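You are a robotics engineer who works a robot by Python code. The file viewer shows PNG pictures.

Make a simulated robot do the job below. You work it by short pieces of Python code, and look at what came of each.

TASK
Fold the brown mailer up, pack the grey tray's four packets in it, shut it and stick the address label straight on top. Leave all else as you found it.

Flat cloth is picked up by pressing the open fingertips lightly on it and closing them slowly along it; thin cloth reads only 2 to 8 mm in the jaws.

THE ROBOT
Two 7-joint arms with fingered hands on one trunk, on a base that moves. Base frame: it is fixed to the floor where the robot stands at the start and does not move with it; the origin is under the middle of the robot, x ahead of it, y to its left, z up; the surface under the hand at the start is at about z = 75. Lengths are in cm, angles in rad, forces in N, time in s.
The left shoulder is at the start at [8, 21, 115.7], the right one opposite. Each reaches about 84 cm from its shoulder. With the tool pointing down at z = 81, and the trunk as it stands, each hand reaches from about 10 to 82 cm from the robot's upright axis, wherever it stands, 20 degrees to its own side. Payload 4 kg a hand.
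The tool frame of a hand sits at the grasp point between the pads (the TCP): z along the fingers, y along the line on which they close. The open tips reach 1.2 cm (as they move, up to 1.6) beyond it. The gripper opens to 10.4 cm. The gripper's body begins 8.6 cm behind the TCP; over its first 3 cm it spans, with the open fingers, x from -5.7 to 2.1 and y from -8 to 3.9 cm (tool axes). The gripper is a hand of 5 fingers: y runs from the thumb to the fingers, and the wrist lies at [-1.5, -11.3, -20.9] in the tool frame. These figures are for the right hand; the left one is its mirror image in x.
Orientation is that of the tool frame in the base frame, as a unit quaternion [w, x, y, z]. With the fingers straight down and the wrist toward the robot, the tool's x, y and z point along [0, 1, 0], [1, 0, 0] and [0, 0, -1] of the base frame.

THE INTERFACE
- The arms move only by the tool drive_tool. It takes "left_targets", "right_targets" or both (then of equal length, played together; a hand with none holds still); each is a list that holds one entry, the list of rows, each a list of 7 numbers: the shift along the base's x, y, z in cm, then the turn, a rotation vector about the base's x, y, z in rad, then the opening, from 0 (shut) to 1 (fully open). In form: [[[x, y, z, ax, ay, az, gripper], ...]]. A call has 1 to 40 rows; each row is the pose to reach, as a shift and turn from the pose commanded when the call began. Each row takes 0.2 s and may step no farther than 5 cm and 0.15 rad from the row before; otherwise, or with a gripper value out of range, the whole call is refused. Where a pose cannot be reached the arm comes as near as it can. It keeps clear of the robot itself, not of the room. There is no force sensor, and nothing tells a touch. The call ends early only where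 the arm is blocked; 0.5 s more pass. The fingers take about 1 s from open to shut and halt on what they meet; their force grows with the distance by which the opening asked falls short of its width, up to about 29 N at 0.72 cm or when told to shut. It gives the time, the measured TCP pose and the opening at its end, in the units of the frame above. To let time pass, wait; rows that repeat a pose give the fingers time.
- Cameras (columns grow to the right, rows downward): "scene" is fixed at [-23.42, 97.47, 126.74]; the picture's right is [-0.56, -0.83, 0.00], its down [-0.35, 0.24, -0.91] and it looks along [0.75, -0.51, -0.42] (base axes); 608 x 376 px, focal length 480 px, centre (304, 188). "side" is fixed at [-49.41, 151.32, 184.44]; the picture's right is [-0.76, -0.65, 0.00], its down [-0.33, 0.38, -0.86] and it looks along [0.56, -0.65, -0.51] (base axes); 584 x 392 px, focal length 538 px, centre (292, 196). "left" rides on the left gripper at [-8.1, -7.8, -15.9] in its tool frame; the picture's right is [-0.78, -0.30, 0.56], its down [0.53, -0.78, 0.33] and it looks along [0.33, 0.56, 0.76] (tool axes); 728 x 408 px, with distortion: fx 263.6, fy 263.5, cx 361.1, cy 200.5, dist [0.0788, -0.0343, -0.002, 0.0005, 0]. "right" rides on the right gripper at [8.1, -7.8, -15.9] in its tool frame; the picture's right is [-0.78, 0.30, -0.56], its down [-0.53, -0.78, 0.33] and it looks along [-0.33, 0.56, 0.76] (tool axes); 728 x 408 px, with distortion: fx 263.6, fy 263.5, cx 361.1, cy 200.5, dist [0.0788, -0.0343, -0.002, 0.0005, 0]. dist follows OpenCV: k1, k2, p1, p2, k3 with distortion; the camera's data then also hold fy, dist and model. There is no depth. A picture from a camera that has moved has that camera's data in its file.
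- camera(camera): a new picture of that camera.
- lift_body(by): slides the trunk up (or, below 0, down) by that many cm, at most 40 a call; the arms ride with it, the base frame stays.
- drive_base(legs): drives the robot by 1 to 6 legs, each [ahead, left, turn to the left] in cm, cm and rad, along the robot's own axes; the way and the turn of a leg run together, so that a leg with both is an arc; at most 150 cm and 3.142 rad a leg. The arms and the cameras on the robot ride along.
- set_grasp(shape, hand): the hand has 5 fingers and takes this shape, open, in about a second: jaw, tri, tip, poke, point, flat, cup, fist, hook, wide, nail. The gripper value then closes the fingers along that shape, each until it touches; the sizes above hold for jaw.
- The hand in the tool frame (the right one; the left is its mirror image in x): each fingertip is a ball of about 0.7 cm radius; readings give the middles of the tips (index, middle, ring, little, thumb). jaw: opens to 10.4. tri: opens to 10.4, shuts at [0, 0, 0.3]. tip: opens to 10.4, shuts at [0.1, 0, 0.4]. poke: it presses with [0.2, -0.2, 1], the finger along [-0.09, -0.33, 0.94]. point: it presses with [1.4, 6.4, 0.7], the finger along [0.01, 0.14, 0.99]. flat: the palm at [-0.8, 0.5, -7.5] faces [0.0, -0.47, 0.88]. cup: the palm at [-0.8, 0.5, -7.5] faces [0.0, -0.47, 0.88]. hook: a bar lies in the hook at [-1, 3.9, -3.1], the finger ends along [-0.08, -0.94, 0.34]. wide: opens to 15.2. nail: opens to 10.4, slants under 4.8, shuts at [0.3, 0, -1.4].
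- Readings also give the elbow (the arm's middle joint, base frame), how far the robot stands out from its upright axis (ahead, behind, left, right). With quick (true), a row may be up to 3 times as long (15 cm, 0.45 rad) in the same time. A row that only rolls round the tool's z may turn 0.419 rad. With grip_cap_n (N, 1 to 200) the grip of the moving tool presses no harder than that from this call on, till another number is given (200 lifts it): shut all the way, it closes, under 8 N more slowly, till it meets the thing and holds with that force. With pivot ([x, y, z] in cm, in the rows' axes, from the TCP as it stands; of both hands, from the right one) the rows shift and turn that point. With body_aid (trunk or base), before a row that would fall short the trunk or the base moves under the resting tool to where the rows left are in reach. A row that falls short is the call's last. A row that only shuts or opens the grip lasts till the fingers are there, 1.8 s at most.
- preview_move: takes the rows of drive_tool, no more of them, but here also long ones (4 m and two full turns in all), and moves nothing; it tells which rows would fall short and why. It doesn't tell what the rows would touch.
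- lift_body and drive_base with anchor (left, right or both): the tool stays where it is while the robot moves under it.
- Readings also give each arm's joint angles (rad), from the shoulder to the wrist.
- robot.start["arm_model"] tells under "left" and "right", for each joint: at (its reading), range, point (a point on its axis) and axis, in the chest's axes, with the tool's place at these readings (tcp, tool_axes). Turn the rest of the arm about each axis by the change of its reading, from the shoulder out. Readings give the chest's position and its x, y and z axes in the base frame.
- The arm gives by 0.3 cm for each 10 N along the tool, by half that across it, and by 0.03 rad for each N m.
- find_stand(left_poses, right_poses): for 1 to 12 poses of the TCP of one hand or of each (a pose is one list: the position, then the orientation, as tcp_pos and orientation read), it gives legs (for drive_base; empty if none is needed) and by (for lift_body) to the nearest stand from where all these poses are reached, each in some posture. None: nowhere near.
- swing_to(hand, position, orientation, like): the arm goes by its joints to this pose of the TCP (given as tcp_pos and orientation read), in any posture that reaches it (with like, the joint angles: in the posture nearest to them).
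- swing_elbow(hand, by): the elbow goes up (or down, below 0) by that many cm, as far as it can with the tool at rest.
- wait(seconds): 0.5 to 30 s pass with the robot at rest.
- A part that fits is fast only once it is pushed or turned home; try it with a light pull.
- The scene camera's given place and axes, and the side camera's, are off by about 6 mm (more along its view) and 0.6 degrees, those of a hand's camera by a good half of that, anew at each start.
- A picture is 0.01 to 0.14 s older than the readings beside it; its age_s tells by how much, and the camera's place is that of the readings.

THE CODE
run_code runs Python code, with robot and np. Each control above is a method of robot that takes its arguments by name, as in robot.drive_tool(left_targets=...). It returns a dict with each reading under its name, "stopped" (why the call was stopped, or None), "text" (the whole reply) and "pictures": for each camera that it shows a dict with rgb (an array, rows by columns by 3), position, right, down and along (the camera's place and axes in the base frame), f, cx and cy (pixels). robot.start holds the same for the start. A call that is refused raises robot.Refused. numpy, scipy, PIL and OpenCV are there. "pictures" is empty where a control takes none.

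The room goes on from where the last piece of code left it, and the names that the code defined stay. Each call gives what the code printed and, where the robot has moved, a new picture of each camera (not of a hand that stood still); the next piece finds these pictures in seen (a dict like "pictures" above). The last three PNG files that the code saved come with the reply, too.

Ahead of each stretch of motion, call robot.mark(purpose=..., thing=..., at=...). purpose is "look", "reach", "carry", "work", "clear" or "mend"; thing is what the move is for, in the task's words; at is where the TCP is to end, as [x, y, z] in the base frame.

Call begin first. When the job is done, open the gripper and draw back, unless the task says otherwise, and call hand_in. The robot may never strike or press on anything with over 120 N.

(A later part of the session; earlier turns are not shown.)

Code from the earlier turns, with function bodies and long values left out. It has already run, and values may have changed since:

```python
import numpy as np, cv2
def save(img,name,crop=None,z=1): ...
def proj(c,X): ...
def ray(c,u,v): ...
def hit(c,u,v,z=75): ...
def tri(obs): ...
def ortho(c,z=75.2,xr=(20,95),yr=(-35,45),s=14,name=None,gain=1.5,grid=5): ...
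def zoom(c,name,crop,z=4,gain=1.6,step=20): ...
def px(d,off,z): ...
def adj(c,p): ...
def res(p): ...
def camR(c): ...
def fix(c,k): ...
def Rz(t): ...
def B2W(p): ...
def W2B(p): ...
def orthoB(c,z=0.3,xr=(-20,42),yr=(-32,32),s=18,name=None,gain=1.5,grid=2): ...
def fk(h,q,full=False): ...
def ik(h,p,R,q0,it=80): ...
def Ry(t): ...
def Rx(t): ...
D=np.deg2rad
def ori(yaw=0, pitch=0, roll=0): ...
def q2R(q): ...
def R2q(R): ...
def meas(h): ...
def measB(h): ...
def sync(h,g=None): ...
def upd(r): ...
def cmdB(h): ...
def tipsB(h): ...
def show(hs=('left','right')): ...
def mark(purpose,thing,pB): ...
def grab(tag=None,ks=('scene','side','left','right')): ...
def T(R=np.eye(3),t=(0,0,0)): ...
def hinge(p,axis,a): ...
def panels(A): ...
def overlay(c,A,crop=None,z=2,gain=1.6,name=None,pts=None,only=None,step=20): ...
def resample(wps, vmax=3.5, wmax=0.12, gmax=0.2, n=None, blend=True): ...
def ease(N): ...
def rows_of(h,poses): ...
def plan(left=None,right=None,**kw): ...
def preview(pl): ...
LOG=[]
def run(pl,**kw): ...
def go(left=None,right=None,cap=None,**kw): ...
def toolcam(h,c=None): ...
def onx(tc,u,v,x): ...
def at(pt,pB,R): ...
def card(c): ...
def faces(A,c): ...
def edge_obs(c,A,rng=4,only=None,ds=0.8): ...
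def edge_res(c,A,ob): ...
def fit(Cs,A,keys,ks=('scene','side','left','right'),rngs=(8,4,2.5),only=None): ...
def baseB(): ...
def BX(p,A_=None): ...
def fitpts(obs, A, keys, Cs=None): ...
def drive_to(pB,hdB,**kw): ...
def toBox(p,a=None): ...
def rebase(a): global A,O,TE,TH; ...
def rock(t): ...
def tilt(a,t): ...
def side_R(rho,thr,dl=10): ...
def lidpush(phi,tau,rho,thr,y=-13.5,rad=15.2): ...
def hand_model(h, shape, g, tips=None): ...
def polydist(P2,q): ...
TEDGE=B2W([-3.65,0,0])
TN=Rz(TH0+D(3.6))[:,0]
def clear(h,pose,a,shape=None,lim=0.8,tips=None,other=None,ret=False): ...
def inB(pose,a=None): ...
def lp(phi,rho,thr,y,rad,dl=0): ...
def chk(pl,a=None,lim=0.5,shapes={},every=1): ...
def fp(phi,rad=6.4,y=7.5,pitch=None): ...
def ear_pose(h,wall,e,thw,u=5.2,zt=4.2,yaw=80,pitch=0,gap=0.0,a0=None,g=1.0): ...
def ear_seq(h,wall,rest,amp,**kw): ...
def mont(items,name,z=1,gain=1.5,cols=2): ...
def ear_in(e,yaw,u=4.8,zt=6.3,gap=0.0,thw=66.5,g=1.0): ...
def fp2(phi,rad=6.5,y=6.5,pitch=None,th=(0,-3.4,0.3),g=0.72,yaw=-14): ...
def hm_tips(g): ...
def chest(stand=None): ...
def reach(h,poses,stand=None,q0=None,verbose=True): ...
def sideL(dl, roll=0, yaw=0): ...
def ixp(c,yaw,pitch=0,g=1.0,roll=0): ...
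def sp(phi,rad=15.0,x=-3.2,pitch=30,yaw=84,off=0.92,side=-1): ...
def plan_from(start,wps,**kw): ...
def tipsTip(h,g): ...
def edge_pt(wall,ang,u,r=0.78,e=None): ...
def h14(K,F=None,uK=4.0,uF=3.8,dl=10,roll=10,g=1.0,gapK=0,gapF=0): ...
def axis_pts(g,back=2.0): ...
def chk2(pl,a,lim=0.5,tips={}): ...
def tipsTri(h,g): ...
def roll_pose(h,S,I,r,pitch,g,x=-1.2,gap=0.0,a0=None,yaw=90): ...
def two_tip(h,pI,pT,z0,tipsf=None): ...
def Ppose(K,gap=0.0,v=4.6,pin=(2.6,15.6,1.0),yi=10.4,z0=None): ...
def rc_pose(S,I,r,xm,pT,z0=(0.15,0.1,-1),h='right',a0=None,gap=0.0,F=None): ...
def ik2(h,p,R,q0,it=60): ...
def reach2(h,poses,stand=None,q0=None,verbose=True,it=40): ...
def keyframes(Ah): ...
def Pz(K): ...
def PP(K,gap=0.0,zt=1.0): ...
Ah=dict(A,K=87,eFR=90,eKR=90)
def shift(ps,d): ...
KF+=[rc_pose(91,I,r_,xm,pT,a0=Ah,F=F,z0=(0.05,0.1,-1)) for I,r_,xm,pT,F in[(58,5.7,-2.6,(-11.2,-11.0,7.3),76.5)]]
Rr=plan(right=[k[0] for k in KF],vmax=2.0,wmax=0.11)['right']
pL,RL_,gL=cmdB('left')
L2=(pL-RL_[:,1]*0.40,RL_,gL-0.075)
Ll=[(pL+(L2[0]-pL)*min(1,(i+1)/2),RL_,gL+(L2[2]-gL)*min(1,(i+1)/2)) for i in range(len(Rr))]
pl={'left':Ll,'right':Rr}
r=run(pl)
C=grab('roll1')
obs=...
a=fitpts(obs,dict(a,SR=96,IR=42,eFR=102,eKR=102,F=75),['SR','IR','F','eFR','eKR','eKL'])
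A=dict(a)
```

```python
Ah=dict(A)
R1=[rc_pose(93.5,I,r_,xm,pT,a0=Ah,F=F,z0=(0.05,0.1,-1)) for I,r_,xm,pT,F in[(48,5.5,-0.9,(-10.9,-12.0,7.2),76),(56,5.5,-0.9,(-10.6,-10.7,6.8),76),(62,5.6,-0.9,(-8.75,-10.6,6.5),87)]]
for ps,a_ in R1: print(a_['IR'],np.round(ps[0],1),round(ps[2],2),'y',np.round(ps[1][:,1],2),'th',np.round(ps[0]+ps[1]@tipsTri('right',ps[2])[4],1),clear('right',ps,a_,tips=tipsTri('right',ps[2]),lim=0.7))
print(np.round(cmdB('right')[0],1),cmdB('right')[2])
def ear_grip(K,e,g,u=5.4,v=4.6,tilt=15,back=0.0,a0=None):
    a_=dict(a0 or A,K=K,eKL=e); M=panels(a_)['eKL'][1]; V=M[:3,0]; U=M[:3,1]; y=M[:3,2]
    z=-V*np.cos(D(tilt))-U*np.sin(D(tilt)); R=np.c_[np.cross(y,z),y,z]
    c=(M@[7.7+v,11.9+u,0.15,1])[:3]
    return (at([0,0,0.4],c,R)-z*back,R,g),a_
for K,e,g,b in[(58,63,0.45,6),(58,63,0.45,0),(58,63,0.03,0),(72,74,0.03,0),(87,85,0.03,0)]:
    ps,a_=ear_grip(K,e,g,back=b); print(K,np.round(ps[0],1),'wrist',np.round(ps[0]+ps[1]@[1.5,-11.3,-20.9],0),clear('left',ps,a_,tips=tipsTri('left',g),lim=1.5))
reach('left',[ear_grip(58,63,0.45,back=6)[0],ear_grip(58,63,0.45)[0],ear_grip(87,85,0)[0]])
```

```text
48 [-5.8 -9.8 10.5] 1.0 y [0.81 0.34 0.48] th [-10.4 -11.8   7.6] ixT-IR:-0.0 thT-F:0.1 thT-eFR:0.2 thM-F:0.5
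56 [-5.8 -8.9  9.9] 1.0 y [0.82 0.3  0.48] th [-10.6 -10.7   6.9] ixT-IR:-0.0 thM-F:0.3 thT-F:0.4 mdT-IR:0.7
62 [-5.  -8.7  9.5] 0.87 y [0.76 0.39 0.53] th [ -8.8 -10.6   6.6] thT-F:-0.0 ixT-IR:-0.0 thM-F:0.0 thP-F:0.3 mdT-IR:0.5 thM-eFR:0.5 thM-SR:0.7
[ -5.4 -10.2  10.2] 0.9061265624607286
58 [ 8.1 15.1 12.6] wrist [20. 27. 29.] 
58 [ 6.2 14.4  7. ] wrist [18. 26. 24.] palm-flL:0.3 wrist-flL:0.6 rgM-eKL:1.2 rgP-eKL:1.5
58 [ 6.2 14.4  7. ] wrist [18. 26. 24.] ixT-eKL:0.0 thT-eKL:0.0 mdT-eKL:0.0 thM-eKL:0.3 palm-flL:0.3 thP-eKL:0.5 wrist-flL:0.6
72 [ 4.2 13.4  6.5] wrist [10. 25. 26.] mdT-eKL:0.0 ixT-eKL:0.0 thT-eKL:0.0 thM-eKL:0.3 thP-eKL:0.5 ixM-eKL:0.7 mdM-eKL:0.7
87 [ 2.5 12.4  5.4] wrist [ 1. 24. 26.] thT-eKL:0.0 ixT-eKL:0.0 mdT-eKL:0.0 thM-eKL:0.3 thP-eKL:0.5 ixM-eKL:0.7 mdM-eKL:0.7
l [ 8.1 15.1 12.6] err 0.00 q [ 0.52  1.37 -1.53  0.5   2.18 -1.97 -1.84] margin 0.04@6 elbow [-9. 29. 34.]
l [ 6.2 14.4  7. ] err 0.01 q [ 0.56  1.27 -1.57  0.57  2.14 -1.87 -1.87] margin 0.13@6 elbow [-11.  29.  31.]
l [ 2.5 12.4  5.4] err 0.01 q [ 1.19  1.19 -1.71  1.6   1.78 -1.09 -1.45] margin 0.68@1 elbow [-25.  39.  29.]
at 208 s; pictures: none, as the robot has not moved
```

```python
R1=[rc_pose(93.5,I,r_,xm,pT,a0=Ah,F=F,z0=(0.05,0.1,-1)) for I,r_,xm,pT,F in[(47,5.4,-1.3,(-10.9,-12.1,7.0),76),(55,5.5,-1.4,(-10.7,-10.7,6.7),76),(62,5.6,-1.3,(-8.75,-10.5,6.4),87)]]
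pl=plan(right=[k[0] for k in R1],vmax=0.7,wmax=0.05,gmax=0.06,blend=False); print(len(pl['right']))
mark('work','mailer front wall',R1[-1][0][0]); r=run(pl); show()
C=grab('roll2')
a=fit(C,dict(A,F=85,IR=62),['dx','dy','yaw','K','lid'],ks=('scene','side'),rngs=(8,6,4,2.5))
overlay(C['left'],a,crop=(330,40,728,340),z=3.6,gain=2.0,name='o_left.png'); overlay(C['right'],a,z=2,name='o_right.png')
```

```text
7
left tip tcpB [ 9.33 12.07  2.53] err [0.13 0.09 0.23] rot err [ 0.004  0.007 -0.004] w 7.37
   tips tool [[-0.03, 4.32, 0.42], [0.96, -0.4, -4.68], [2.53, -0.75, -5.43], [3.58, -0.83, -6.17], [-1.12, -4.58, -0.03]]
   tips B [[11.56, 8.76, 4.25], [11.44, 15.76, 4.75], [12.69, 16.83, 4.09], [13.7, 17.6, 3.88], [5.96, 15.06, 1.15]]
   q [0.592, 0.89, -0.686, 0.363, 1.798, -1.735, -1.328] elbowB [-15.7  26.2  19.5]
right tri tcpB [-5.34 -8.68  9.53] err [-0.16 -0.05  0.11] rot err [ 0.008 -0.     0.002] w 3.27
   tips tool [[0.81, 2.13, 0.36], [-0.92, 1.94, 0.18], [-2.57, -0.71, -6.18], [-3.65, -0.66, -6.8], [0.21, -1.6, 0.14]]
   tips B [[-4.01, -7.04, 10.46], [-3.36, -8.67, 10.39], [-7.36, -13.19, 14.1], [-7.06, -14.31, 14.57], [-6.57, -9.07, 8.55]]
   q [-0.707, -0.464, 0.04, 2.201, -0.229, -0.52, 0.33] elbowB [-45.1 -39.5  13.9]
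base [-41.5  -8.3] 0.0 chest z 114.73 t 210.3
{'dx': 0.93, 'dy': 0.19, 'yaw': 4.51, 'K': 68.85, 'lid': 3.27} {'scene': (194, 0.3), 'side': (230, 0.3)}
at 210 s; pictures: scene, right, side, o_left.png, o_right.png
```

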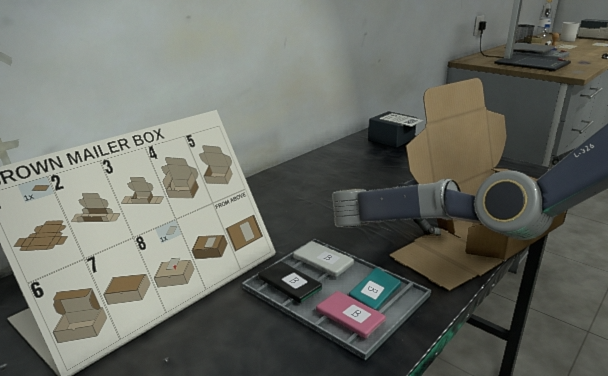

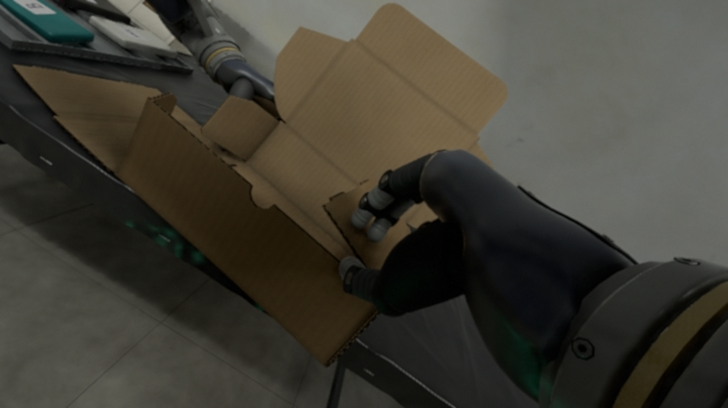

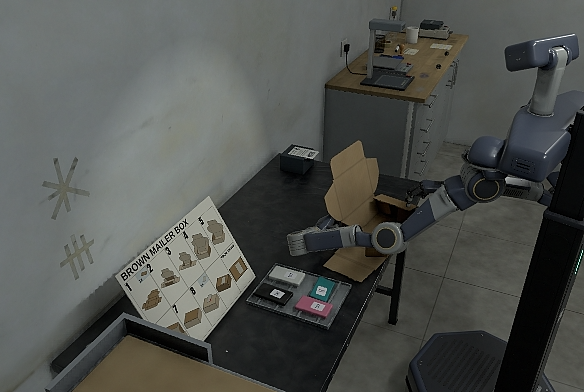

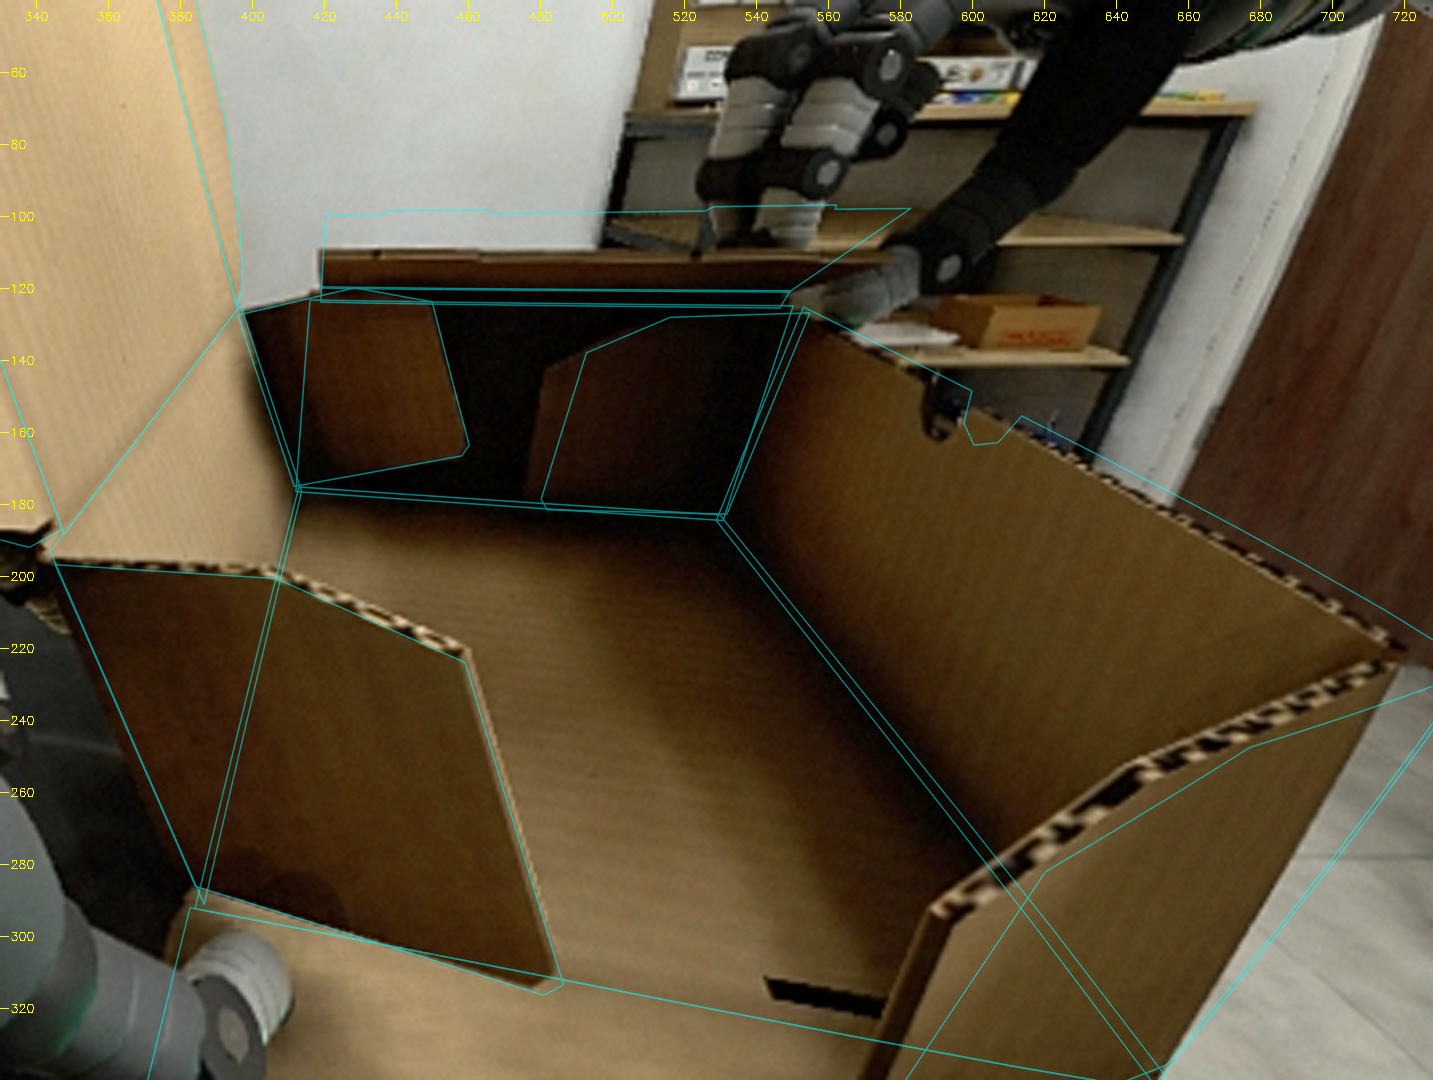

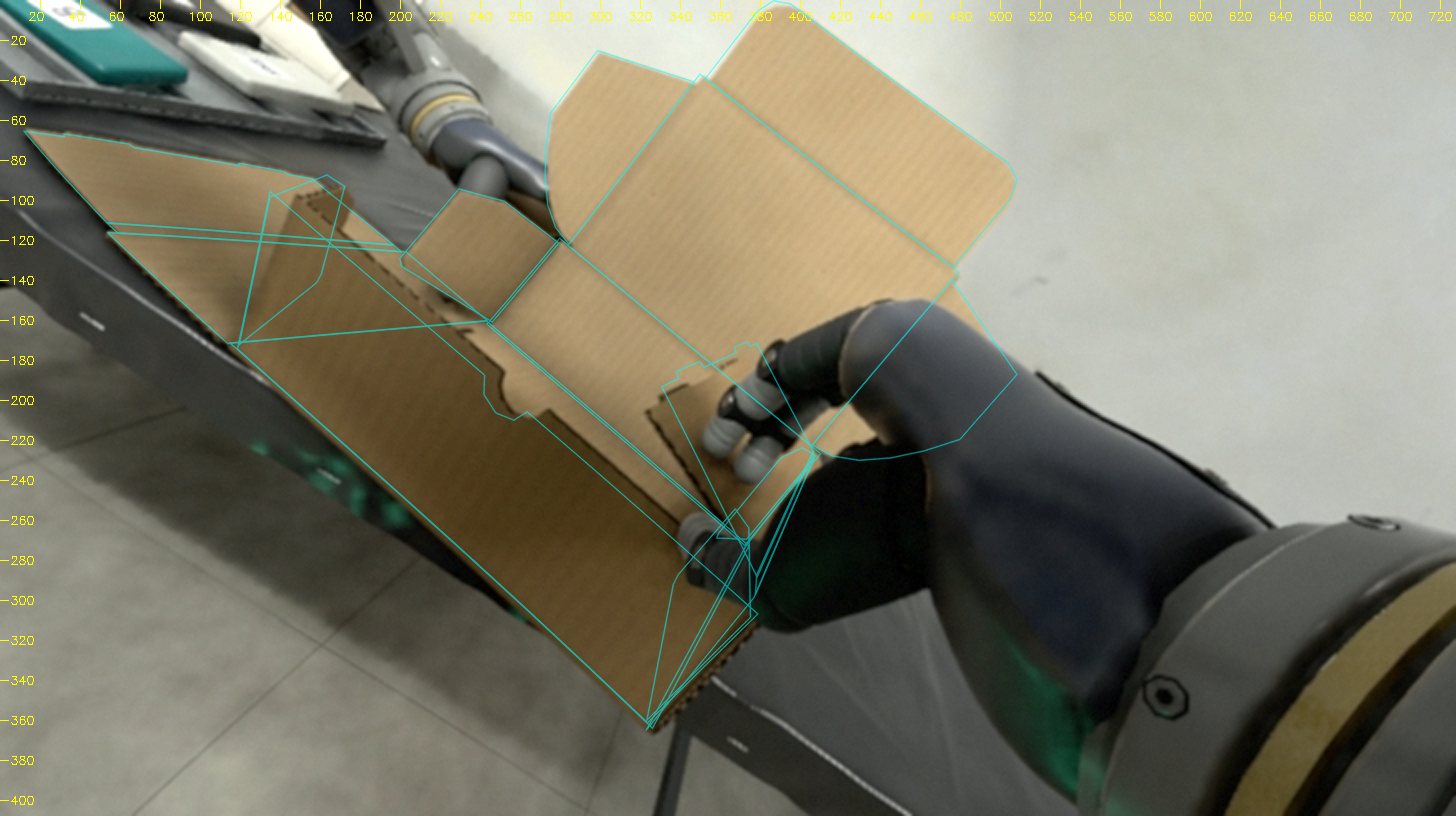

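```python
obs=[('left',418.5,109,'IR',(7.1,-28.3,0)),('left',578,109,'IR',(-7.1,-28.3,0)),('right',323,205,'IR',(-7.1,-28.3,0.15)),
('right',148,97,'F',(-15.4,11.9,0.1)),('right',252,185,'F',(-15.4,1.05,0.1)),('right',274.5,205,'F',(-15.4,-1.05,0.1)),('left',719,222,'F',(-15.4,11.9,0.15)),('left',481,143,'eFR',(-13.7,-19.05,0.3)),('left',476,177,'eFR',(-8.2,-19.0,0.3)),('left',450,124,'eKR',(13.8,-19.05,0.3)),('left',459,166,'eKR',(8.2,-19.0,0.3)),('left',460,221,'eKL',(13.8,19.05,0.15)),('left',482,313,'eKL',(8.2,19.0,0.15)),('left',591,292,'eFL',(-13.7,19.05,0.15))]
a=fitpts(obs,dict(a,SR=92,IR=72,F=91),['SR','IR','F','eFR','eKR','eKL','eFL'])
A=dict(a); rebase(A)
for y in(-12,-6,0,12,20,28):
    xs=np.linspace(-25,15,401); e=[(B2W([x,y,0])-TEDGE)@TN for x in xs]; print(y,round(xs[np.argmin(np.abs(e))],1),end=' | ')
print(); print(np.round(tipsB('right')[[0,1,4]],1).tolist(),np.round(tipsB('left')[[0,4]],1).tolist(),baseB())
overlay(C['right'],A,crop=(280,150,440,380),z=4.5,gain=2.2,name='o_right.png'); overlay(C['left'],A,crop=(390,60,640,200),z=5.5,gain=3,name='o_left.png')
print(LOG[-1][:200])
```

```text
{'SR': 90.2, 'IR': 75.19, 'F': 92.42, 'eFR': 95.43, 'eKR': 108.56, 'eKL': 65.09, 'eFL': 58.23} [1.2, 0.4, 0.7, 0.0, 0.2, 0.1, -1.5, 0.4, -1.9, 0.8, -3.9, -1.6, 1.0, 1.2, -2.3, -1.4, -2.6, 4.4, -0.5, 0.4, 0.8, -0.2, 0.3, 1.4, 5.3, 1.2, -1.2, 1.7]
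-12 -3.2 | -6 -4.3 | 0 -5.4 | 12 -7.7 | 20 -9.2 | 28 -10.7 | 
[[-5.5, -6.8, 10.5], [-5.0, -8.5, 10.4], [-8.2, -8.6, 8.5]] [[11.3, 7.7, 4.3], [6.2, 14.4, 1.2]] (array([-42.97139257,  -5.09807659]), np.float64(-0.07843068895880144))
clock: 210.3
left_tcp_pos: [37.56, 21.8, 77.53]
left_orientation: [0.327, 0.879, 0.218, -0.271]
left_gripper_width: 7.37
left_shape: tip
left_fingertips: [[-0.03, 4.32, 0.42], [0.96, -0.4, -4.68], [2.
at 210 s; pictures: o_right.png, o_left.png
```

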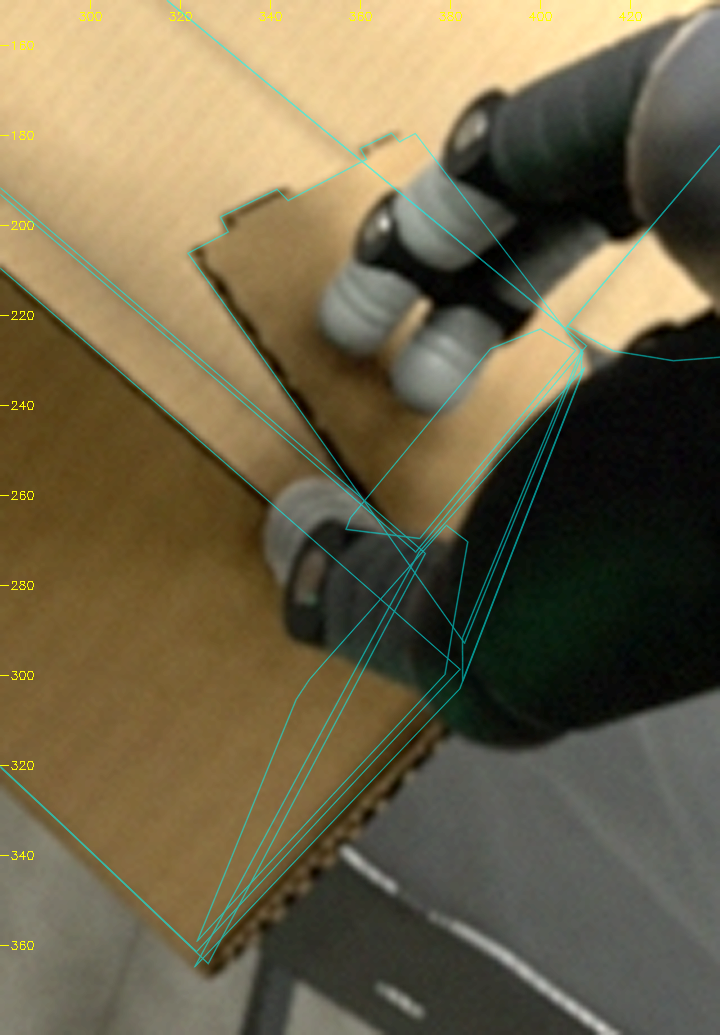

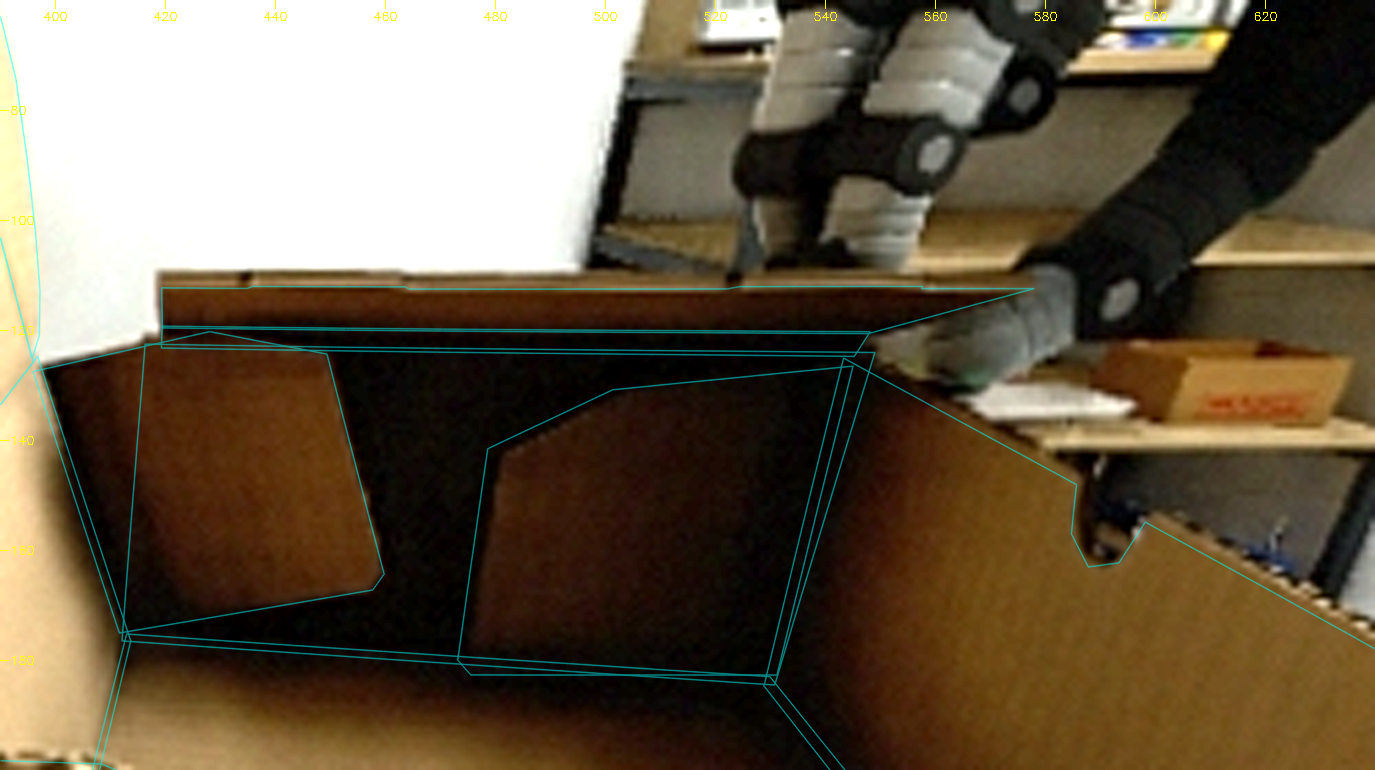

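```python
pr,Rr_,gr=cmdB('right'); print(np.round(pr,2),np.round(Rr_[:,1],2),gr)
tgt=(pr+[0.3,-0.5,-1.0],Rr_,1.0)
tp=np.array(tipsTri('right',1.0)); print(np.round(tgt[0]+tp[[0,1,4]]@Rr_.T,1))
for I in(60,65,70): print(I,clear('right',tgt,dict(A,IR=I,F=78),tips=tp,lim=1.0))
rows=[(pr+(tgt[0]-pr)*f_,Rr_,1.0) for f_ in(0.2,0.6,1.0)]
mark('mend','mailer inner wall',tgt[0]); r=run({'right':rows}); show()
C=grab('roll3')
a=fit(C,dict(A,F=79,IR=65),['dx','dy','yaw','K','lid'],ks=('scene','side'),rngs=(8,6,4,2.5))
overlay(C['left'],a,crop=(330,40,728,340),z=3.6,gain=2.0,name='o_left.png'); overlay(C['right'],a,z=2,name='o_right.png')
```

```text
[-6.78 -8.31  9.42] [0.77 0.33 0.55] 0.8401376602297723
[[ -2.2  -6.1  11.4]
 [ -1.5  -7.6  11.3]
 [-10.9 -10.7   5.1]]
60 mdT-IR:-0.6 ixT-IR:-0.5 ixM-IR:-0.3 mdM-IR:0.4 thP-F:1.0
65 ixT-IR:-0.7 mdT-IR:-0.1 ixM-IR:0.3 mdM-IR:0.9 thP-F:1.0
70 ixT-IR:-0.1 mdT-IR:0.3 ixM-IR:0.9 thP-F:1.0
left tip tcpB [ 9.28 11.19  2.62] err [0.1  0.09 0.32] rot err [ 0.007  0.008 -0.001] w 7.36
   tips tool [[-0.03, 4.32, 0.42], [0.96, -0.4, -4.68], [2.53, -0.75, -5.43], [3.58, -0.83, -6.17], [-0.98, -4.62, -0.04]]
   tips B [[11.25, 7.72, 4.33], [11.66, 14.71, 4.84], [13.0, 15.68, 4.19], [14.06, 16.38, 3.98], [6.24, 14.49, 1.16]]
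   q [0.593, 0.888, -0.686, 0.37, 1.796, -1.733, -1.319] elbowB [-14.9  26.9  19.4]
right tri tcpB [-6.75 -8.8   8.33] err [-0.26  0.01 -0.09] rot err [ 0.003 -0.     0.004] w 9.9
   tips tool [[0.8, 6.46, 0.07], [-0.78, 6.0, 0.41], [-2.46, -0.79, -5.57], [-3.71, -0.8, -6.25], [0.02, -5.9, 0.14]]
   tips B [[-2.1, -5.93, 11.87], [-1.61, -7.4, 11.23], [-8.92, -12.87, 12.38], [-8.71, -14.19, 12.86], [-11.22, -10.69, 4.97]]
   q [-0.717, -0.478, 0.072, 2.164, -0.199, -0.471, 0.312] elbowB [-49.3 -36.3  13.9]
base [-43.   -5.1] -0.078 chest z 114.73 t 211.6
{'dx': 0.01, 'dy': 0.04, 'yaw': 0.04, 'K': 68.22, 'lid': 2.97} {'scene': (190, 0.28), 'side': (204, 0.29)}
at 212 s; pictures: scene, right, side, o_left.png, o_right.png
```

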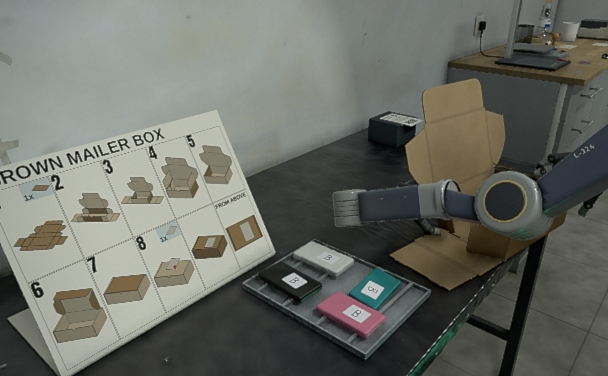

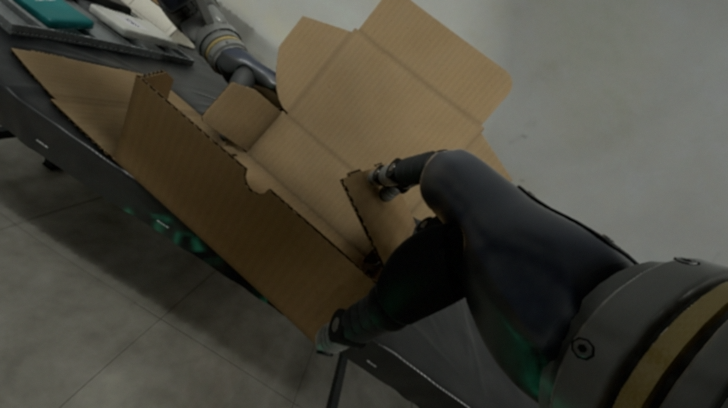

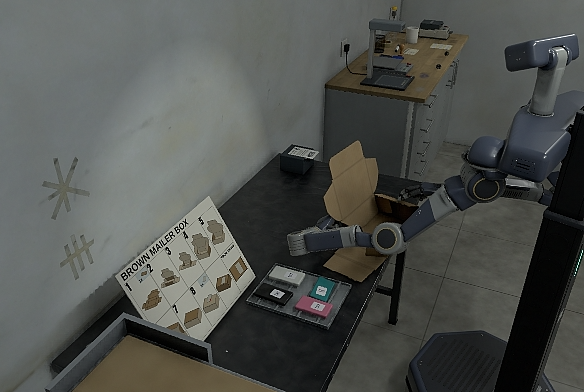

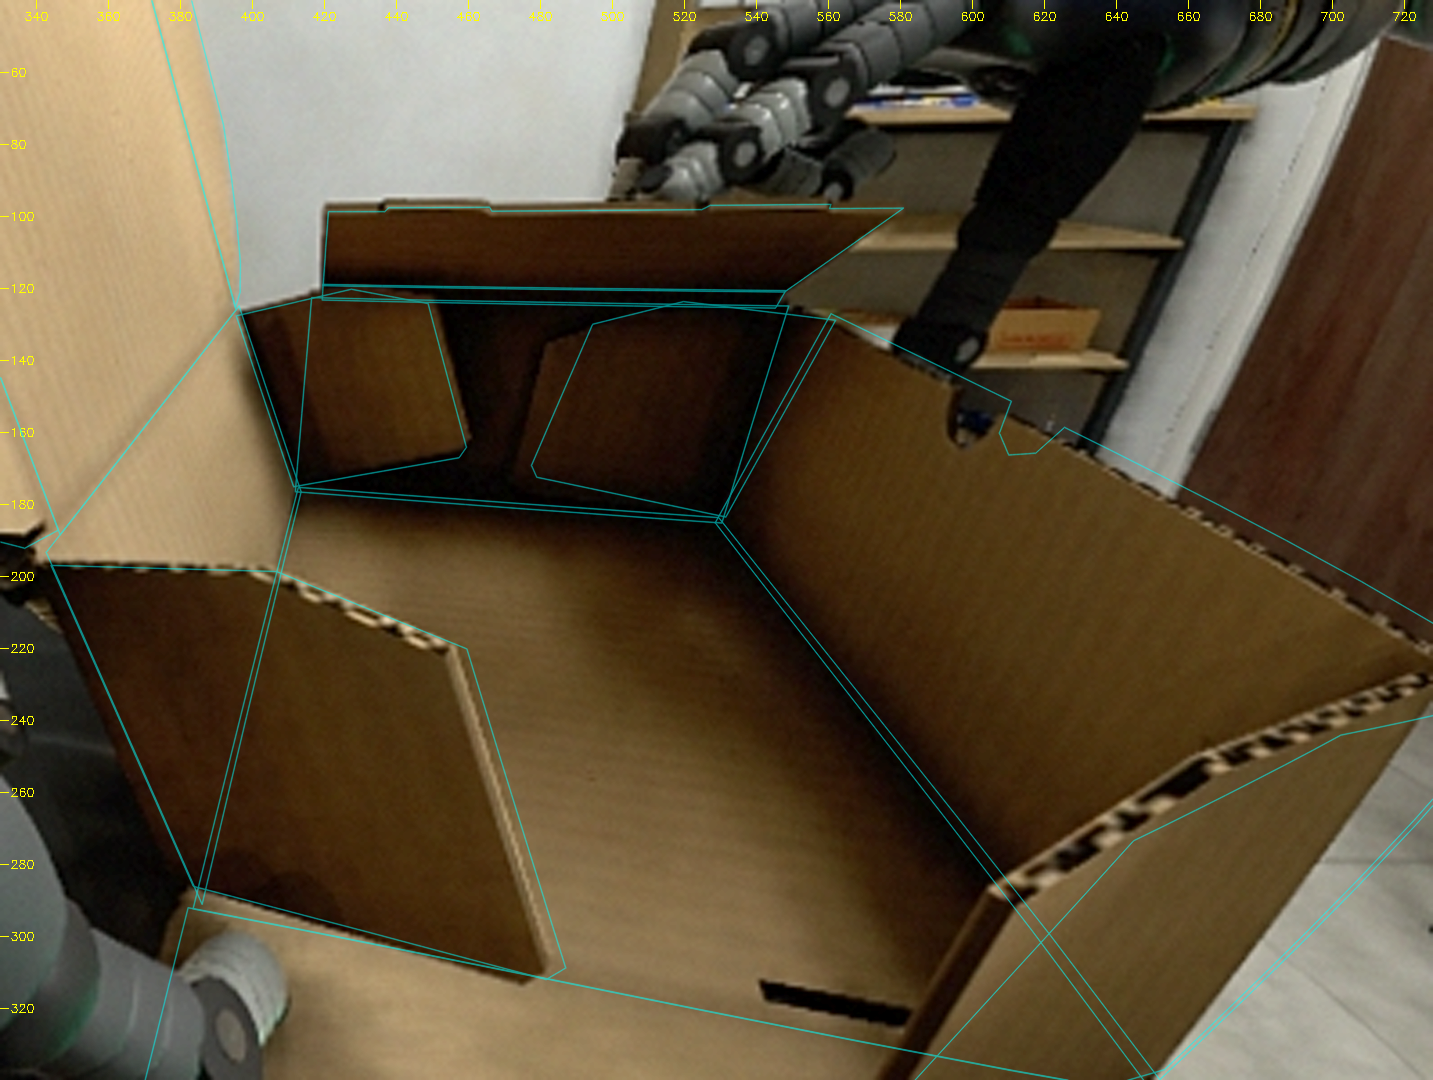

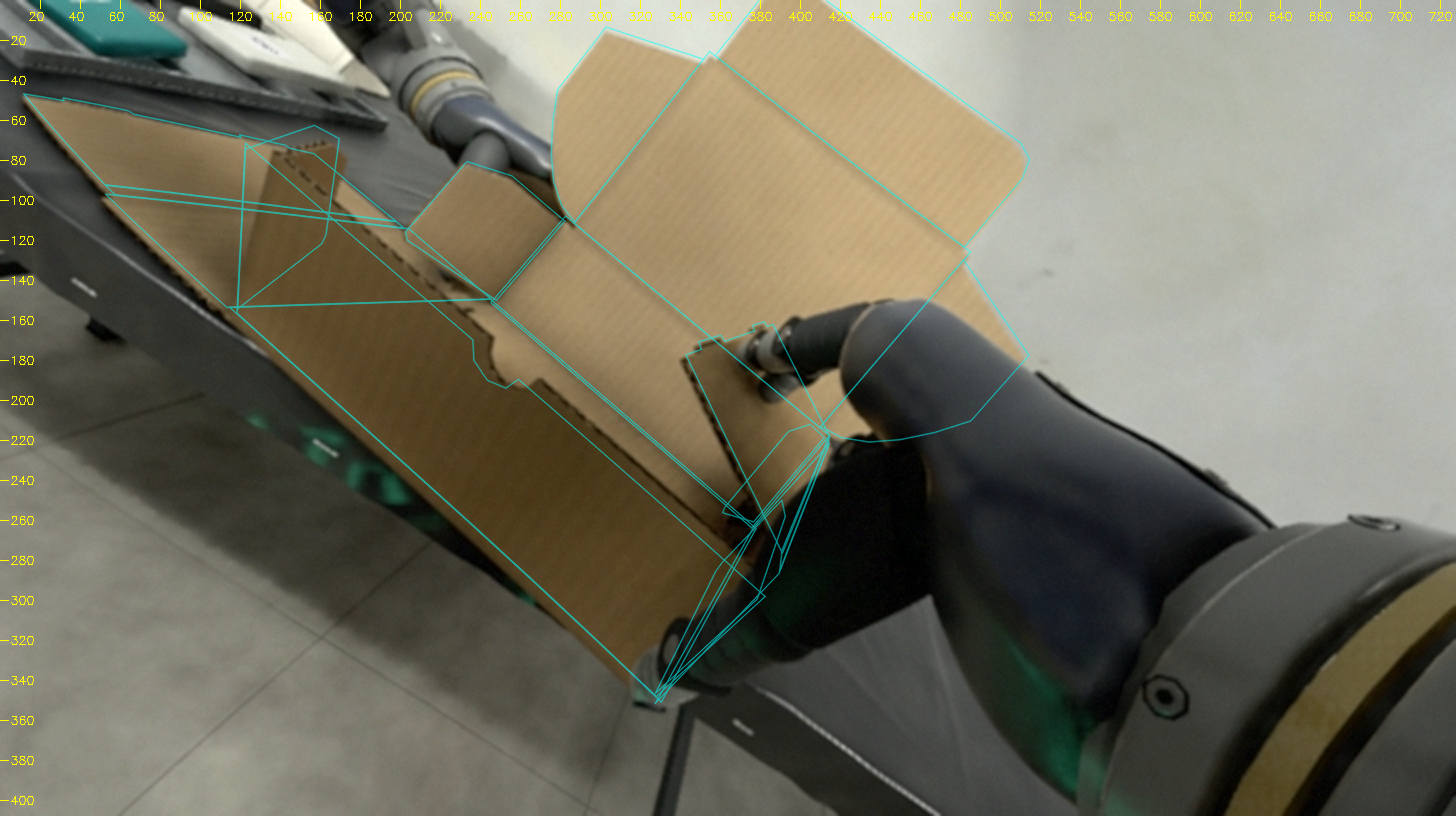

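```python
import inspect
C=grab('ctx2')
print(A)
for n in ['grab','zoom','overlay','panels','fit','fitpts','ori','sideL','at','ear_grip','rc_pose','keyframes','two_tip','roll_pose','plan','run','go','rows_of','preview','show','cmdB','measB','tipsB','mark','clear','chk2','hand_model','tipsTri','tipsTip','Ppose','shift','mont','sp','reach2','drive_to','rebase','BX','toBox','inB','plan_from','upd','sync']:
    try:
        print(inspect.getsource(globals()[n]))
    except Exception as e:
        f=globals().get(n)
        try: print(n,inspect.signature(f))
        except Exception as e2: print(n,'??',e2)
```

```text
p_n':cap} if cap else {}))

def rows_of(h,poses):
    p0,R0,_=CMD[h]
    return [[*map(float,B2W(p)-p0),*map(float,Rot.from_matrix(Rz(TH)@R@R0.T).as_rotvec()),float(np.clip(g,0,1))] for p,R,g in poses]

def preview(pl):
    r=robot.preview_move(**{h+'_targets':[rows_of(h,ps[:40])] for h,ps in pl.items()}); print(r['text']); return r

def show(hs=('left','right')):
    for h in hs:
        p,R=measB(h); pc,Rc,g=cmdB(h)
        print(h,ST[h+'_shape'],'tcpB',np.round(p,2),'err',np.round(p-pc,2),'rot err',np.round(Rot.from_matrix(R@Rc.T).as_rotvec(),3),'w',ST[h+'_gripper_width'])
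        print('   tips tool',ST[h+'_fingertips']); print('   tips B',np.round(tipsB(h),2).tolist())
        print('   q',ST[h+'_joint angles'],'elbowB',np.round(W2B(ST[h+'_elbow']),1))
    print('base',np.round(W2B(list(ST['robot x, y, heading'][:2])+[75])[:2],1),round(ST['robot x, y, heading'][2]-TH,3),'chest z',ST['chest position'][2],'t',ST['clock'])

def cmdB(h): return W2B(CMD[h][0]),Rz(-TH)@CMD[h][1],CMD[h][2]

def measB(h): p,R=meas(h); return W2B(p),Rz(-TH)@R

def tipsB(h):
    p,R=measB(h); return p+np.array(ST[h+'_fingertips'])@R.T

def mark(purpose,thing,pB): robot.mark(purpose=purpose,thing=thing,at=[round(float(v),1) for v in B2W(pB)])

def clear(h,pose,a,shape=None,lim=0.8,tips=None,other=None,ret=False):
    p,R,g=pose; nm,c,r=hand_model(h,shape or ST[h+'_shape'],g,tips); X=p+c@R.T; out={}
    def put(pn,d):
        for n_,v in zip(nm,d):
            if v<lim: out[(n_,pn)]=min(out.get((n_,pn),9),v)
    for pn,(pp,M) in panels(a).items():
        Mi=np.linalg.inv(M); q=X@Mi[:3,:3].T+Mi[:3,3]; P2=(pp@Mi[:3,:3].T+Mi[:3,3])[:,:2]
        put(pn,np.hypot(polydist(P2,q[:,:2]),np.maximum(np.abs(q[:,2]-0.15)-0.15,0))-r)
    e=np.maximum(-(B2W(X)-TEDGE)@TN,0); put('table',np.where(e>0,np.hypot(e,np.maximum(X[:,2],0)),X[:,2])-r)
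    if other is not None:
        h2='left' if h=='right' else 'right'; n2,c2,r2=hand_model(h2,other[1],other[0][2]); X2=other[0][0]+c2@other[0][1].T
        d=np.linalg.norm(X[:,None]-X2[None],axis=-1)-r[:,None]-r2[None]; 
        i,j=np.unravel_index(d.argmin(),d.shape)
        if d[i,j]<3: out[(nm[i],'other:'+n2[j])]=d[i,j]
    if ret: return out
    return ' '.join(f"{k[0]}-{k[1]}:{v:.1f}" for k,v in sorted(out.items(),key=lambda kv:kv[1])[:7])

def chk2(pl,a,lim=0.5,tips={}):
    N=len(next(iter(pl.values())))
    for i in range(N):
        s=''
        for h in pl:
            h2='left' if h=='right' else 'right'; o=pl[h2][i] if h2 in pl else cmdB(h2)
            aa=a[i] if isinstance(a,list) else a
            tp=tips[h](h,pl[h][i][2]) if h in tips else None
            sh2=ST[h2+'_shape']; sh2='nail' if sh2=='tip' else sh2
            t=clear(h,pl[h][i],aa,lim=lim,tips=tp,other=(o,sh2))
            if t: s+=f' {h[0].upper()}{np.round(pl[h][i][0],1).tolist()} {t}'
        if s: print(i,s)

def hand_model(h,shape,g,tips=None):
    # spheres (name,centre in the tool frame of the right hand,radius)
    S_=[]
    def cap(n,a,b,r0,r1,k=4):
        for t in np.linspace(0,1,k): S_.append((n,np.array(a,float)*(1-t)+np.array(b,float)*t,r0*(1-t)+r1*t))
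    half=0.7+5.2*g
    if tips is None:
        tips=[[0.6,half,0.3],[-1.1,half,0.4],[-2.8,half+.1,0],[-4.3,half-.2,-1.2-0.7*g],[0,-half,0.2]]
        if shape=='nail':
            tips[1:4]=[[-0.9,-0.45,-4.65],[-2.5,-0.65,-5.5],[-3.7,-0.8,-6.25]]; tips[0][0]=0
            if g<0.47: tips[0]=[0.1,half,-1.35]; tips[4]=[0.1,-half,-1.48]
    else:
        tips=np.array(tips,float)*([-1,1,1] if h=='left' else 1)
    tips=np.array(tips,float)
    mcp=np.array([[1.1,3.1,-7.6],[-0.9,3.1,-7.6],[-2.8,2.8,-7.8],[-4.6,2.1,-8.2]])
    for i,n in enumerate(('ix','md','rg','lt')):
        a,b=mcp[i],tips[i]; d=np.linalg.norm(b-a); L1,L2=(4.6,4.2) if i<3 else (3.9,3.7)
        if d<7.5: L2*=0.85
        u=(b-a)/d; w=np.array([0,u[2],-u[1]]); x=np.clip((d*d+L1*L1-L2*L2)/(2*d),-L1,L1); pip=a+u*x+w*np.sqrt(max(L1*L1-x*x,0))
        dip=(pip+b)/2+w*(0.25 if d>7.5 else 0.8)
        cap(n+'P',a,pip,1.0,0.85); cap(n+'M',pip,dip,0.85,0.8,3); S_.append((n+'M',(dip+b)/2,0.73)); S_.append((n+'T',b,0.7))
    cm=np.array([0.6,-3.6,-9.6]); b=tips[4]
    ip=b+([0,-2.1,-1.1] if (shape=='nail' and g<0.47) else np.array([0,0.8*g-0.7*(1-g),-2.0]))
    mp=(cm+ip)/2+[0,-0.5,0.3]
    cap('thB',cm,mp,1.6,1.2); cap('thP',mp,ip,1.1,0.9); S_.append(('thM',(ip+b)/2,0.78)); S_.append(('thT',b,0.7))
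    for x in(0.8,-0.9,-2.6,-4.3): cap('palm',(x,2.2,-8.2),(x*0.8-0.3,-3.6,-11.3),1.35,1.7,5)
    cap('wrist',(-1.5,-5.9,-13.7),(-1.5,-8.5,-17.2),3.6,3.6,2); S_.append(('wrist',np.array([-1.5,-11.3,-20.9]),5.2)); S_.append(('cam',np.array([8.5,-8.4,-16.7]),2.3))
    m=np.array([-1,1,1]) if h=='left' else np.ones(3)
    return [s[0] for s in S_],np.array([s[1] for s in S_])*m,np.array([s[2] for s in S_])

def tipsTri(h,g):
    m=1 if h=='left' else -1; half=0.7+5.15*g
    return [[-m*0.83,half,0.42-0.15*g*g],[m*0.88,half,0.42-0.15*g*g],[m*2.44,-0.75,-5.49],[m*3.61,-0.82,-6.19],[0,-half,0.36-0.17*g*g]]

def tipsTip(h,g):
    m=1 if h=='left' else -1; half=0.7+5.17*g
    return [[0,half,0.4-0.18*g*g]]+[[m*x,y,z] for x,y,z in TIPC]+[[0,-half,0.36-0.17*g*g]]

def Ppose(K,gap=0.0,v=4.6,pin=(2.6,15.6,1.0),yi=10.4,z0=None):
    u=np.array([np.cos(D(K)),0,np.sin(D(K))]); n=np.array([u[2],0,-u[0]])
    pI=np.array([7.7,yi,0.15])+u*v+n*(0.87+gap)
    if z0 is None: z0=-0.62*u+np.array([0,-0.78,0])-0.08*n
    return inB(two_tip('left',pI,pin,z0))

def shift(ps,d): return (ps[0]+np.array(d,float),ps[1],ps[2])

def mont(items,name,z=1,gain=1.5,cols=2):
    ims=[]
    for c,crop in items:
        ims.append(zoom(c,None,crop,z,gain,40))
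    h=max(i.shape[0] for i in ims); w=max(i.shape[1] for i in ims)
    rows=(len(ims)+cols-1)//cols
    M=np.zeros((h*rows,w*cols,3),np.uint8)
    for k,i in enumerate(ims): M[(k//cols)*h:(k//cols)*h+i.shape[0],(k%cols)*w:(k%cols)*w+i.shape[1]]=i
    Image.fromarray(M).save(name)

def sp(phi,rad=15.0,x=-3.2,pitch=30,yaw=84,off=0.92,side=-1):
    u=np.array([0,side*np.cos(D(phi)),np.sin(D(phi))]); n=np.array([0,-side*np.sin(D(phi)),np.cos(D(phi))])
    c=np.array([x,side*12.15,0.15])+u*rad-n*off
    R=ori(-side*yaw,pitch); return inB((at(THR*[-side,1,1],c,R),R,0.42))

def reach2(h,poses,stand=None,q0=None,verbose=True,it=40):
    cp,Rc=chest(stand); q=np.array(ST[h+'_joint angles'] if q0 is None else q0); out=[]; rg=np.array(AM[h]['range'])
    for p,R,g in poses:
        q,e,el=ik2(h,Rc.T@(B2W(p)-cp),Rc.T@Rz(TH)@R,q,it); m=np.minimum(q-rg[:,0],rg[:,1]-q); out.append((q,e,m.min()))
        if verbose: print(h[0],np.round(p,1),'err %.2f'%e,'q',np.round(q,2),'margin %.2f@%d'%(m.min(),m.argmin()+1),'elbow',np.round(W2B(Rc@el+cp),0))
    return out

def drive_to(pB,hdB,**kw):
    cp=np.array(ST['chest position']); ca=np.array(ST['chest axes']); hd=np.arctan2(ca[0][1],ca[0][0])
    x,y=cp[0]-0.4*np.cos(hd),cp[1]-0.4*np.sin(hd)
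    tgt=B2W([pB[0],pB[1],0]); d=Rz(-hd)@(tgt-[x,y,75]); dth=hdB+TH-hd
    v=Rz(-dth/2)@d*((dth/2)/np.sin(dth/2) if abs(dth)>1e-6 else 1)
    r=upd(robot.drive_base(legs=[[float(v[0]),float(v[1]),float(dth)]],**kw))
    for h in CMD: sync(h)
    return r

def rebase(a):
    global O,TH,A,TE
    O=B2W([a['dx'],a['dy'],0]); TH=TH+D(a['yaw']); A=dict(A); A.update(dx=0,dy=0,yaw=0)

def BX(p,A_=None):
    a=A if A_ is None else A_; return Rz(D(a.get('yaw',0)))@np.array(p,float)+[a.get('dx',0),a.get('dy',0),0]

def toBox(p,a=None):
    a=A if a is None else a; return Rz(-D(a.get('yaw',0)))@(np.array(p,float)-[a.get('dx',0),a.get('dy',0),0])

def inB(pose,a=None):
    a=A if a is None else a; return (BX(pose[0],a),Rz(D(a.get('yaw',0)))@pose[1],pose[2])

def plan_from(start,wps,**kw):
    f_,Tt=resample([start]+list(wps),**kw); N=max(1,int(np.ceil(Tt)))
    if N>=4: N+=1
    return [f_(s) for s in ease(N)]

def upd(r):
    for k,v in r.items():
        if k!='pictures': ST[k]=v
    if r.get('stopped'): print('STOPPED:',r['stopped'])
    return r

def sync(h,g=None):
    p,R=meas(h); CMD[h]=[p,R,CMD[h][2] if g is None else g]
at 212 s; pictures: none, as the robot has not moved
```

```python
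show()
```

```text
left tip tcpB [ 9.28 11.19  2.62] err [0.1  0.09 0.32] rot err [ 0.007  0.008 -0.001] w 7.36
   tips tool [[-0.03, 4.32, 0.42], [0.96, -0.4, -4.68], [2.53, -0.75, -5.43], [3.58, -0.83, -6.17], [-0.98, -4.62, -0.04]]
   tips B [[11.25, 7.72, 4.33], [11.66, 14.71, 4.84], [13.0, 15.68, 4.19], [14.06, 16.38, 3.98], [6.24, 14.49, 1.16]]
   q [0.593, 0.888, -0.686, 0.37, 1.796, -1.733, -1.319] elbowB [-14.9  26.9  19.4]
right tri tcpB [-6.75 -8.8   8.33] err [-0.26  0.01 -0.09] rot err [ 0.003 -0.     0.004] w 9.9
   tips tool [[0.8, 6.46, 0.07], [-0.78, 6.0, 0.41], [-2.46, -0.79, -5.57], [-3.71, -0.8, -6.25], [0.02, -5.9, 0.14]]
   tips B [[-2.1, -5.93, 11.87], [-1.61, -7.4, 11.23], [-8.92, -12.87, 12.38], [-8.71, -14.19, 12.86], [-11.22, -10.69, 4.97]]
   q [-0.717, -0.478, 0.072, 2.164, -0.199, -0.471, 0.312] elbowB [-49.3 -36.3  13.9]
base [-43.   -5.1] -0.078 chest z 114.73 t 211.6
at 212 s; pictures: none, as the robot has not moved
```

```python
A.update(F=86,IR=65)
a=fit(C,A,['dx','dy','yaw','K','lid','F'],ks=('scene','side'))
overlay(C['scene'],a,None,2,1.4,'a.png')
overlay(C['right'],a,None,2,1.4,'b.png')
overlay(C['left'],a,None,2,1.4,'c.png')
```

```text
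{'dx': -0.02, 'dy': 0.04, 'yaw': -0.02, 'K': 67.96, 'lid': 3.24, 'F': 86.48} {'scene': (192, 0.31), 'side': (209, 0.29)}
at 212 s; pictures: a.png, b.png, c.png
```

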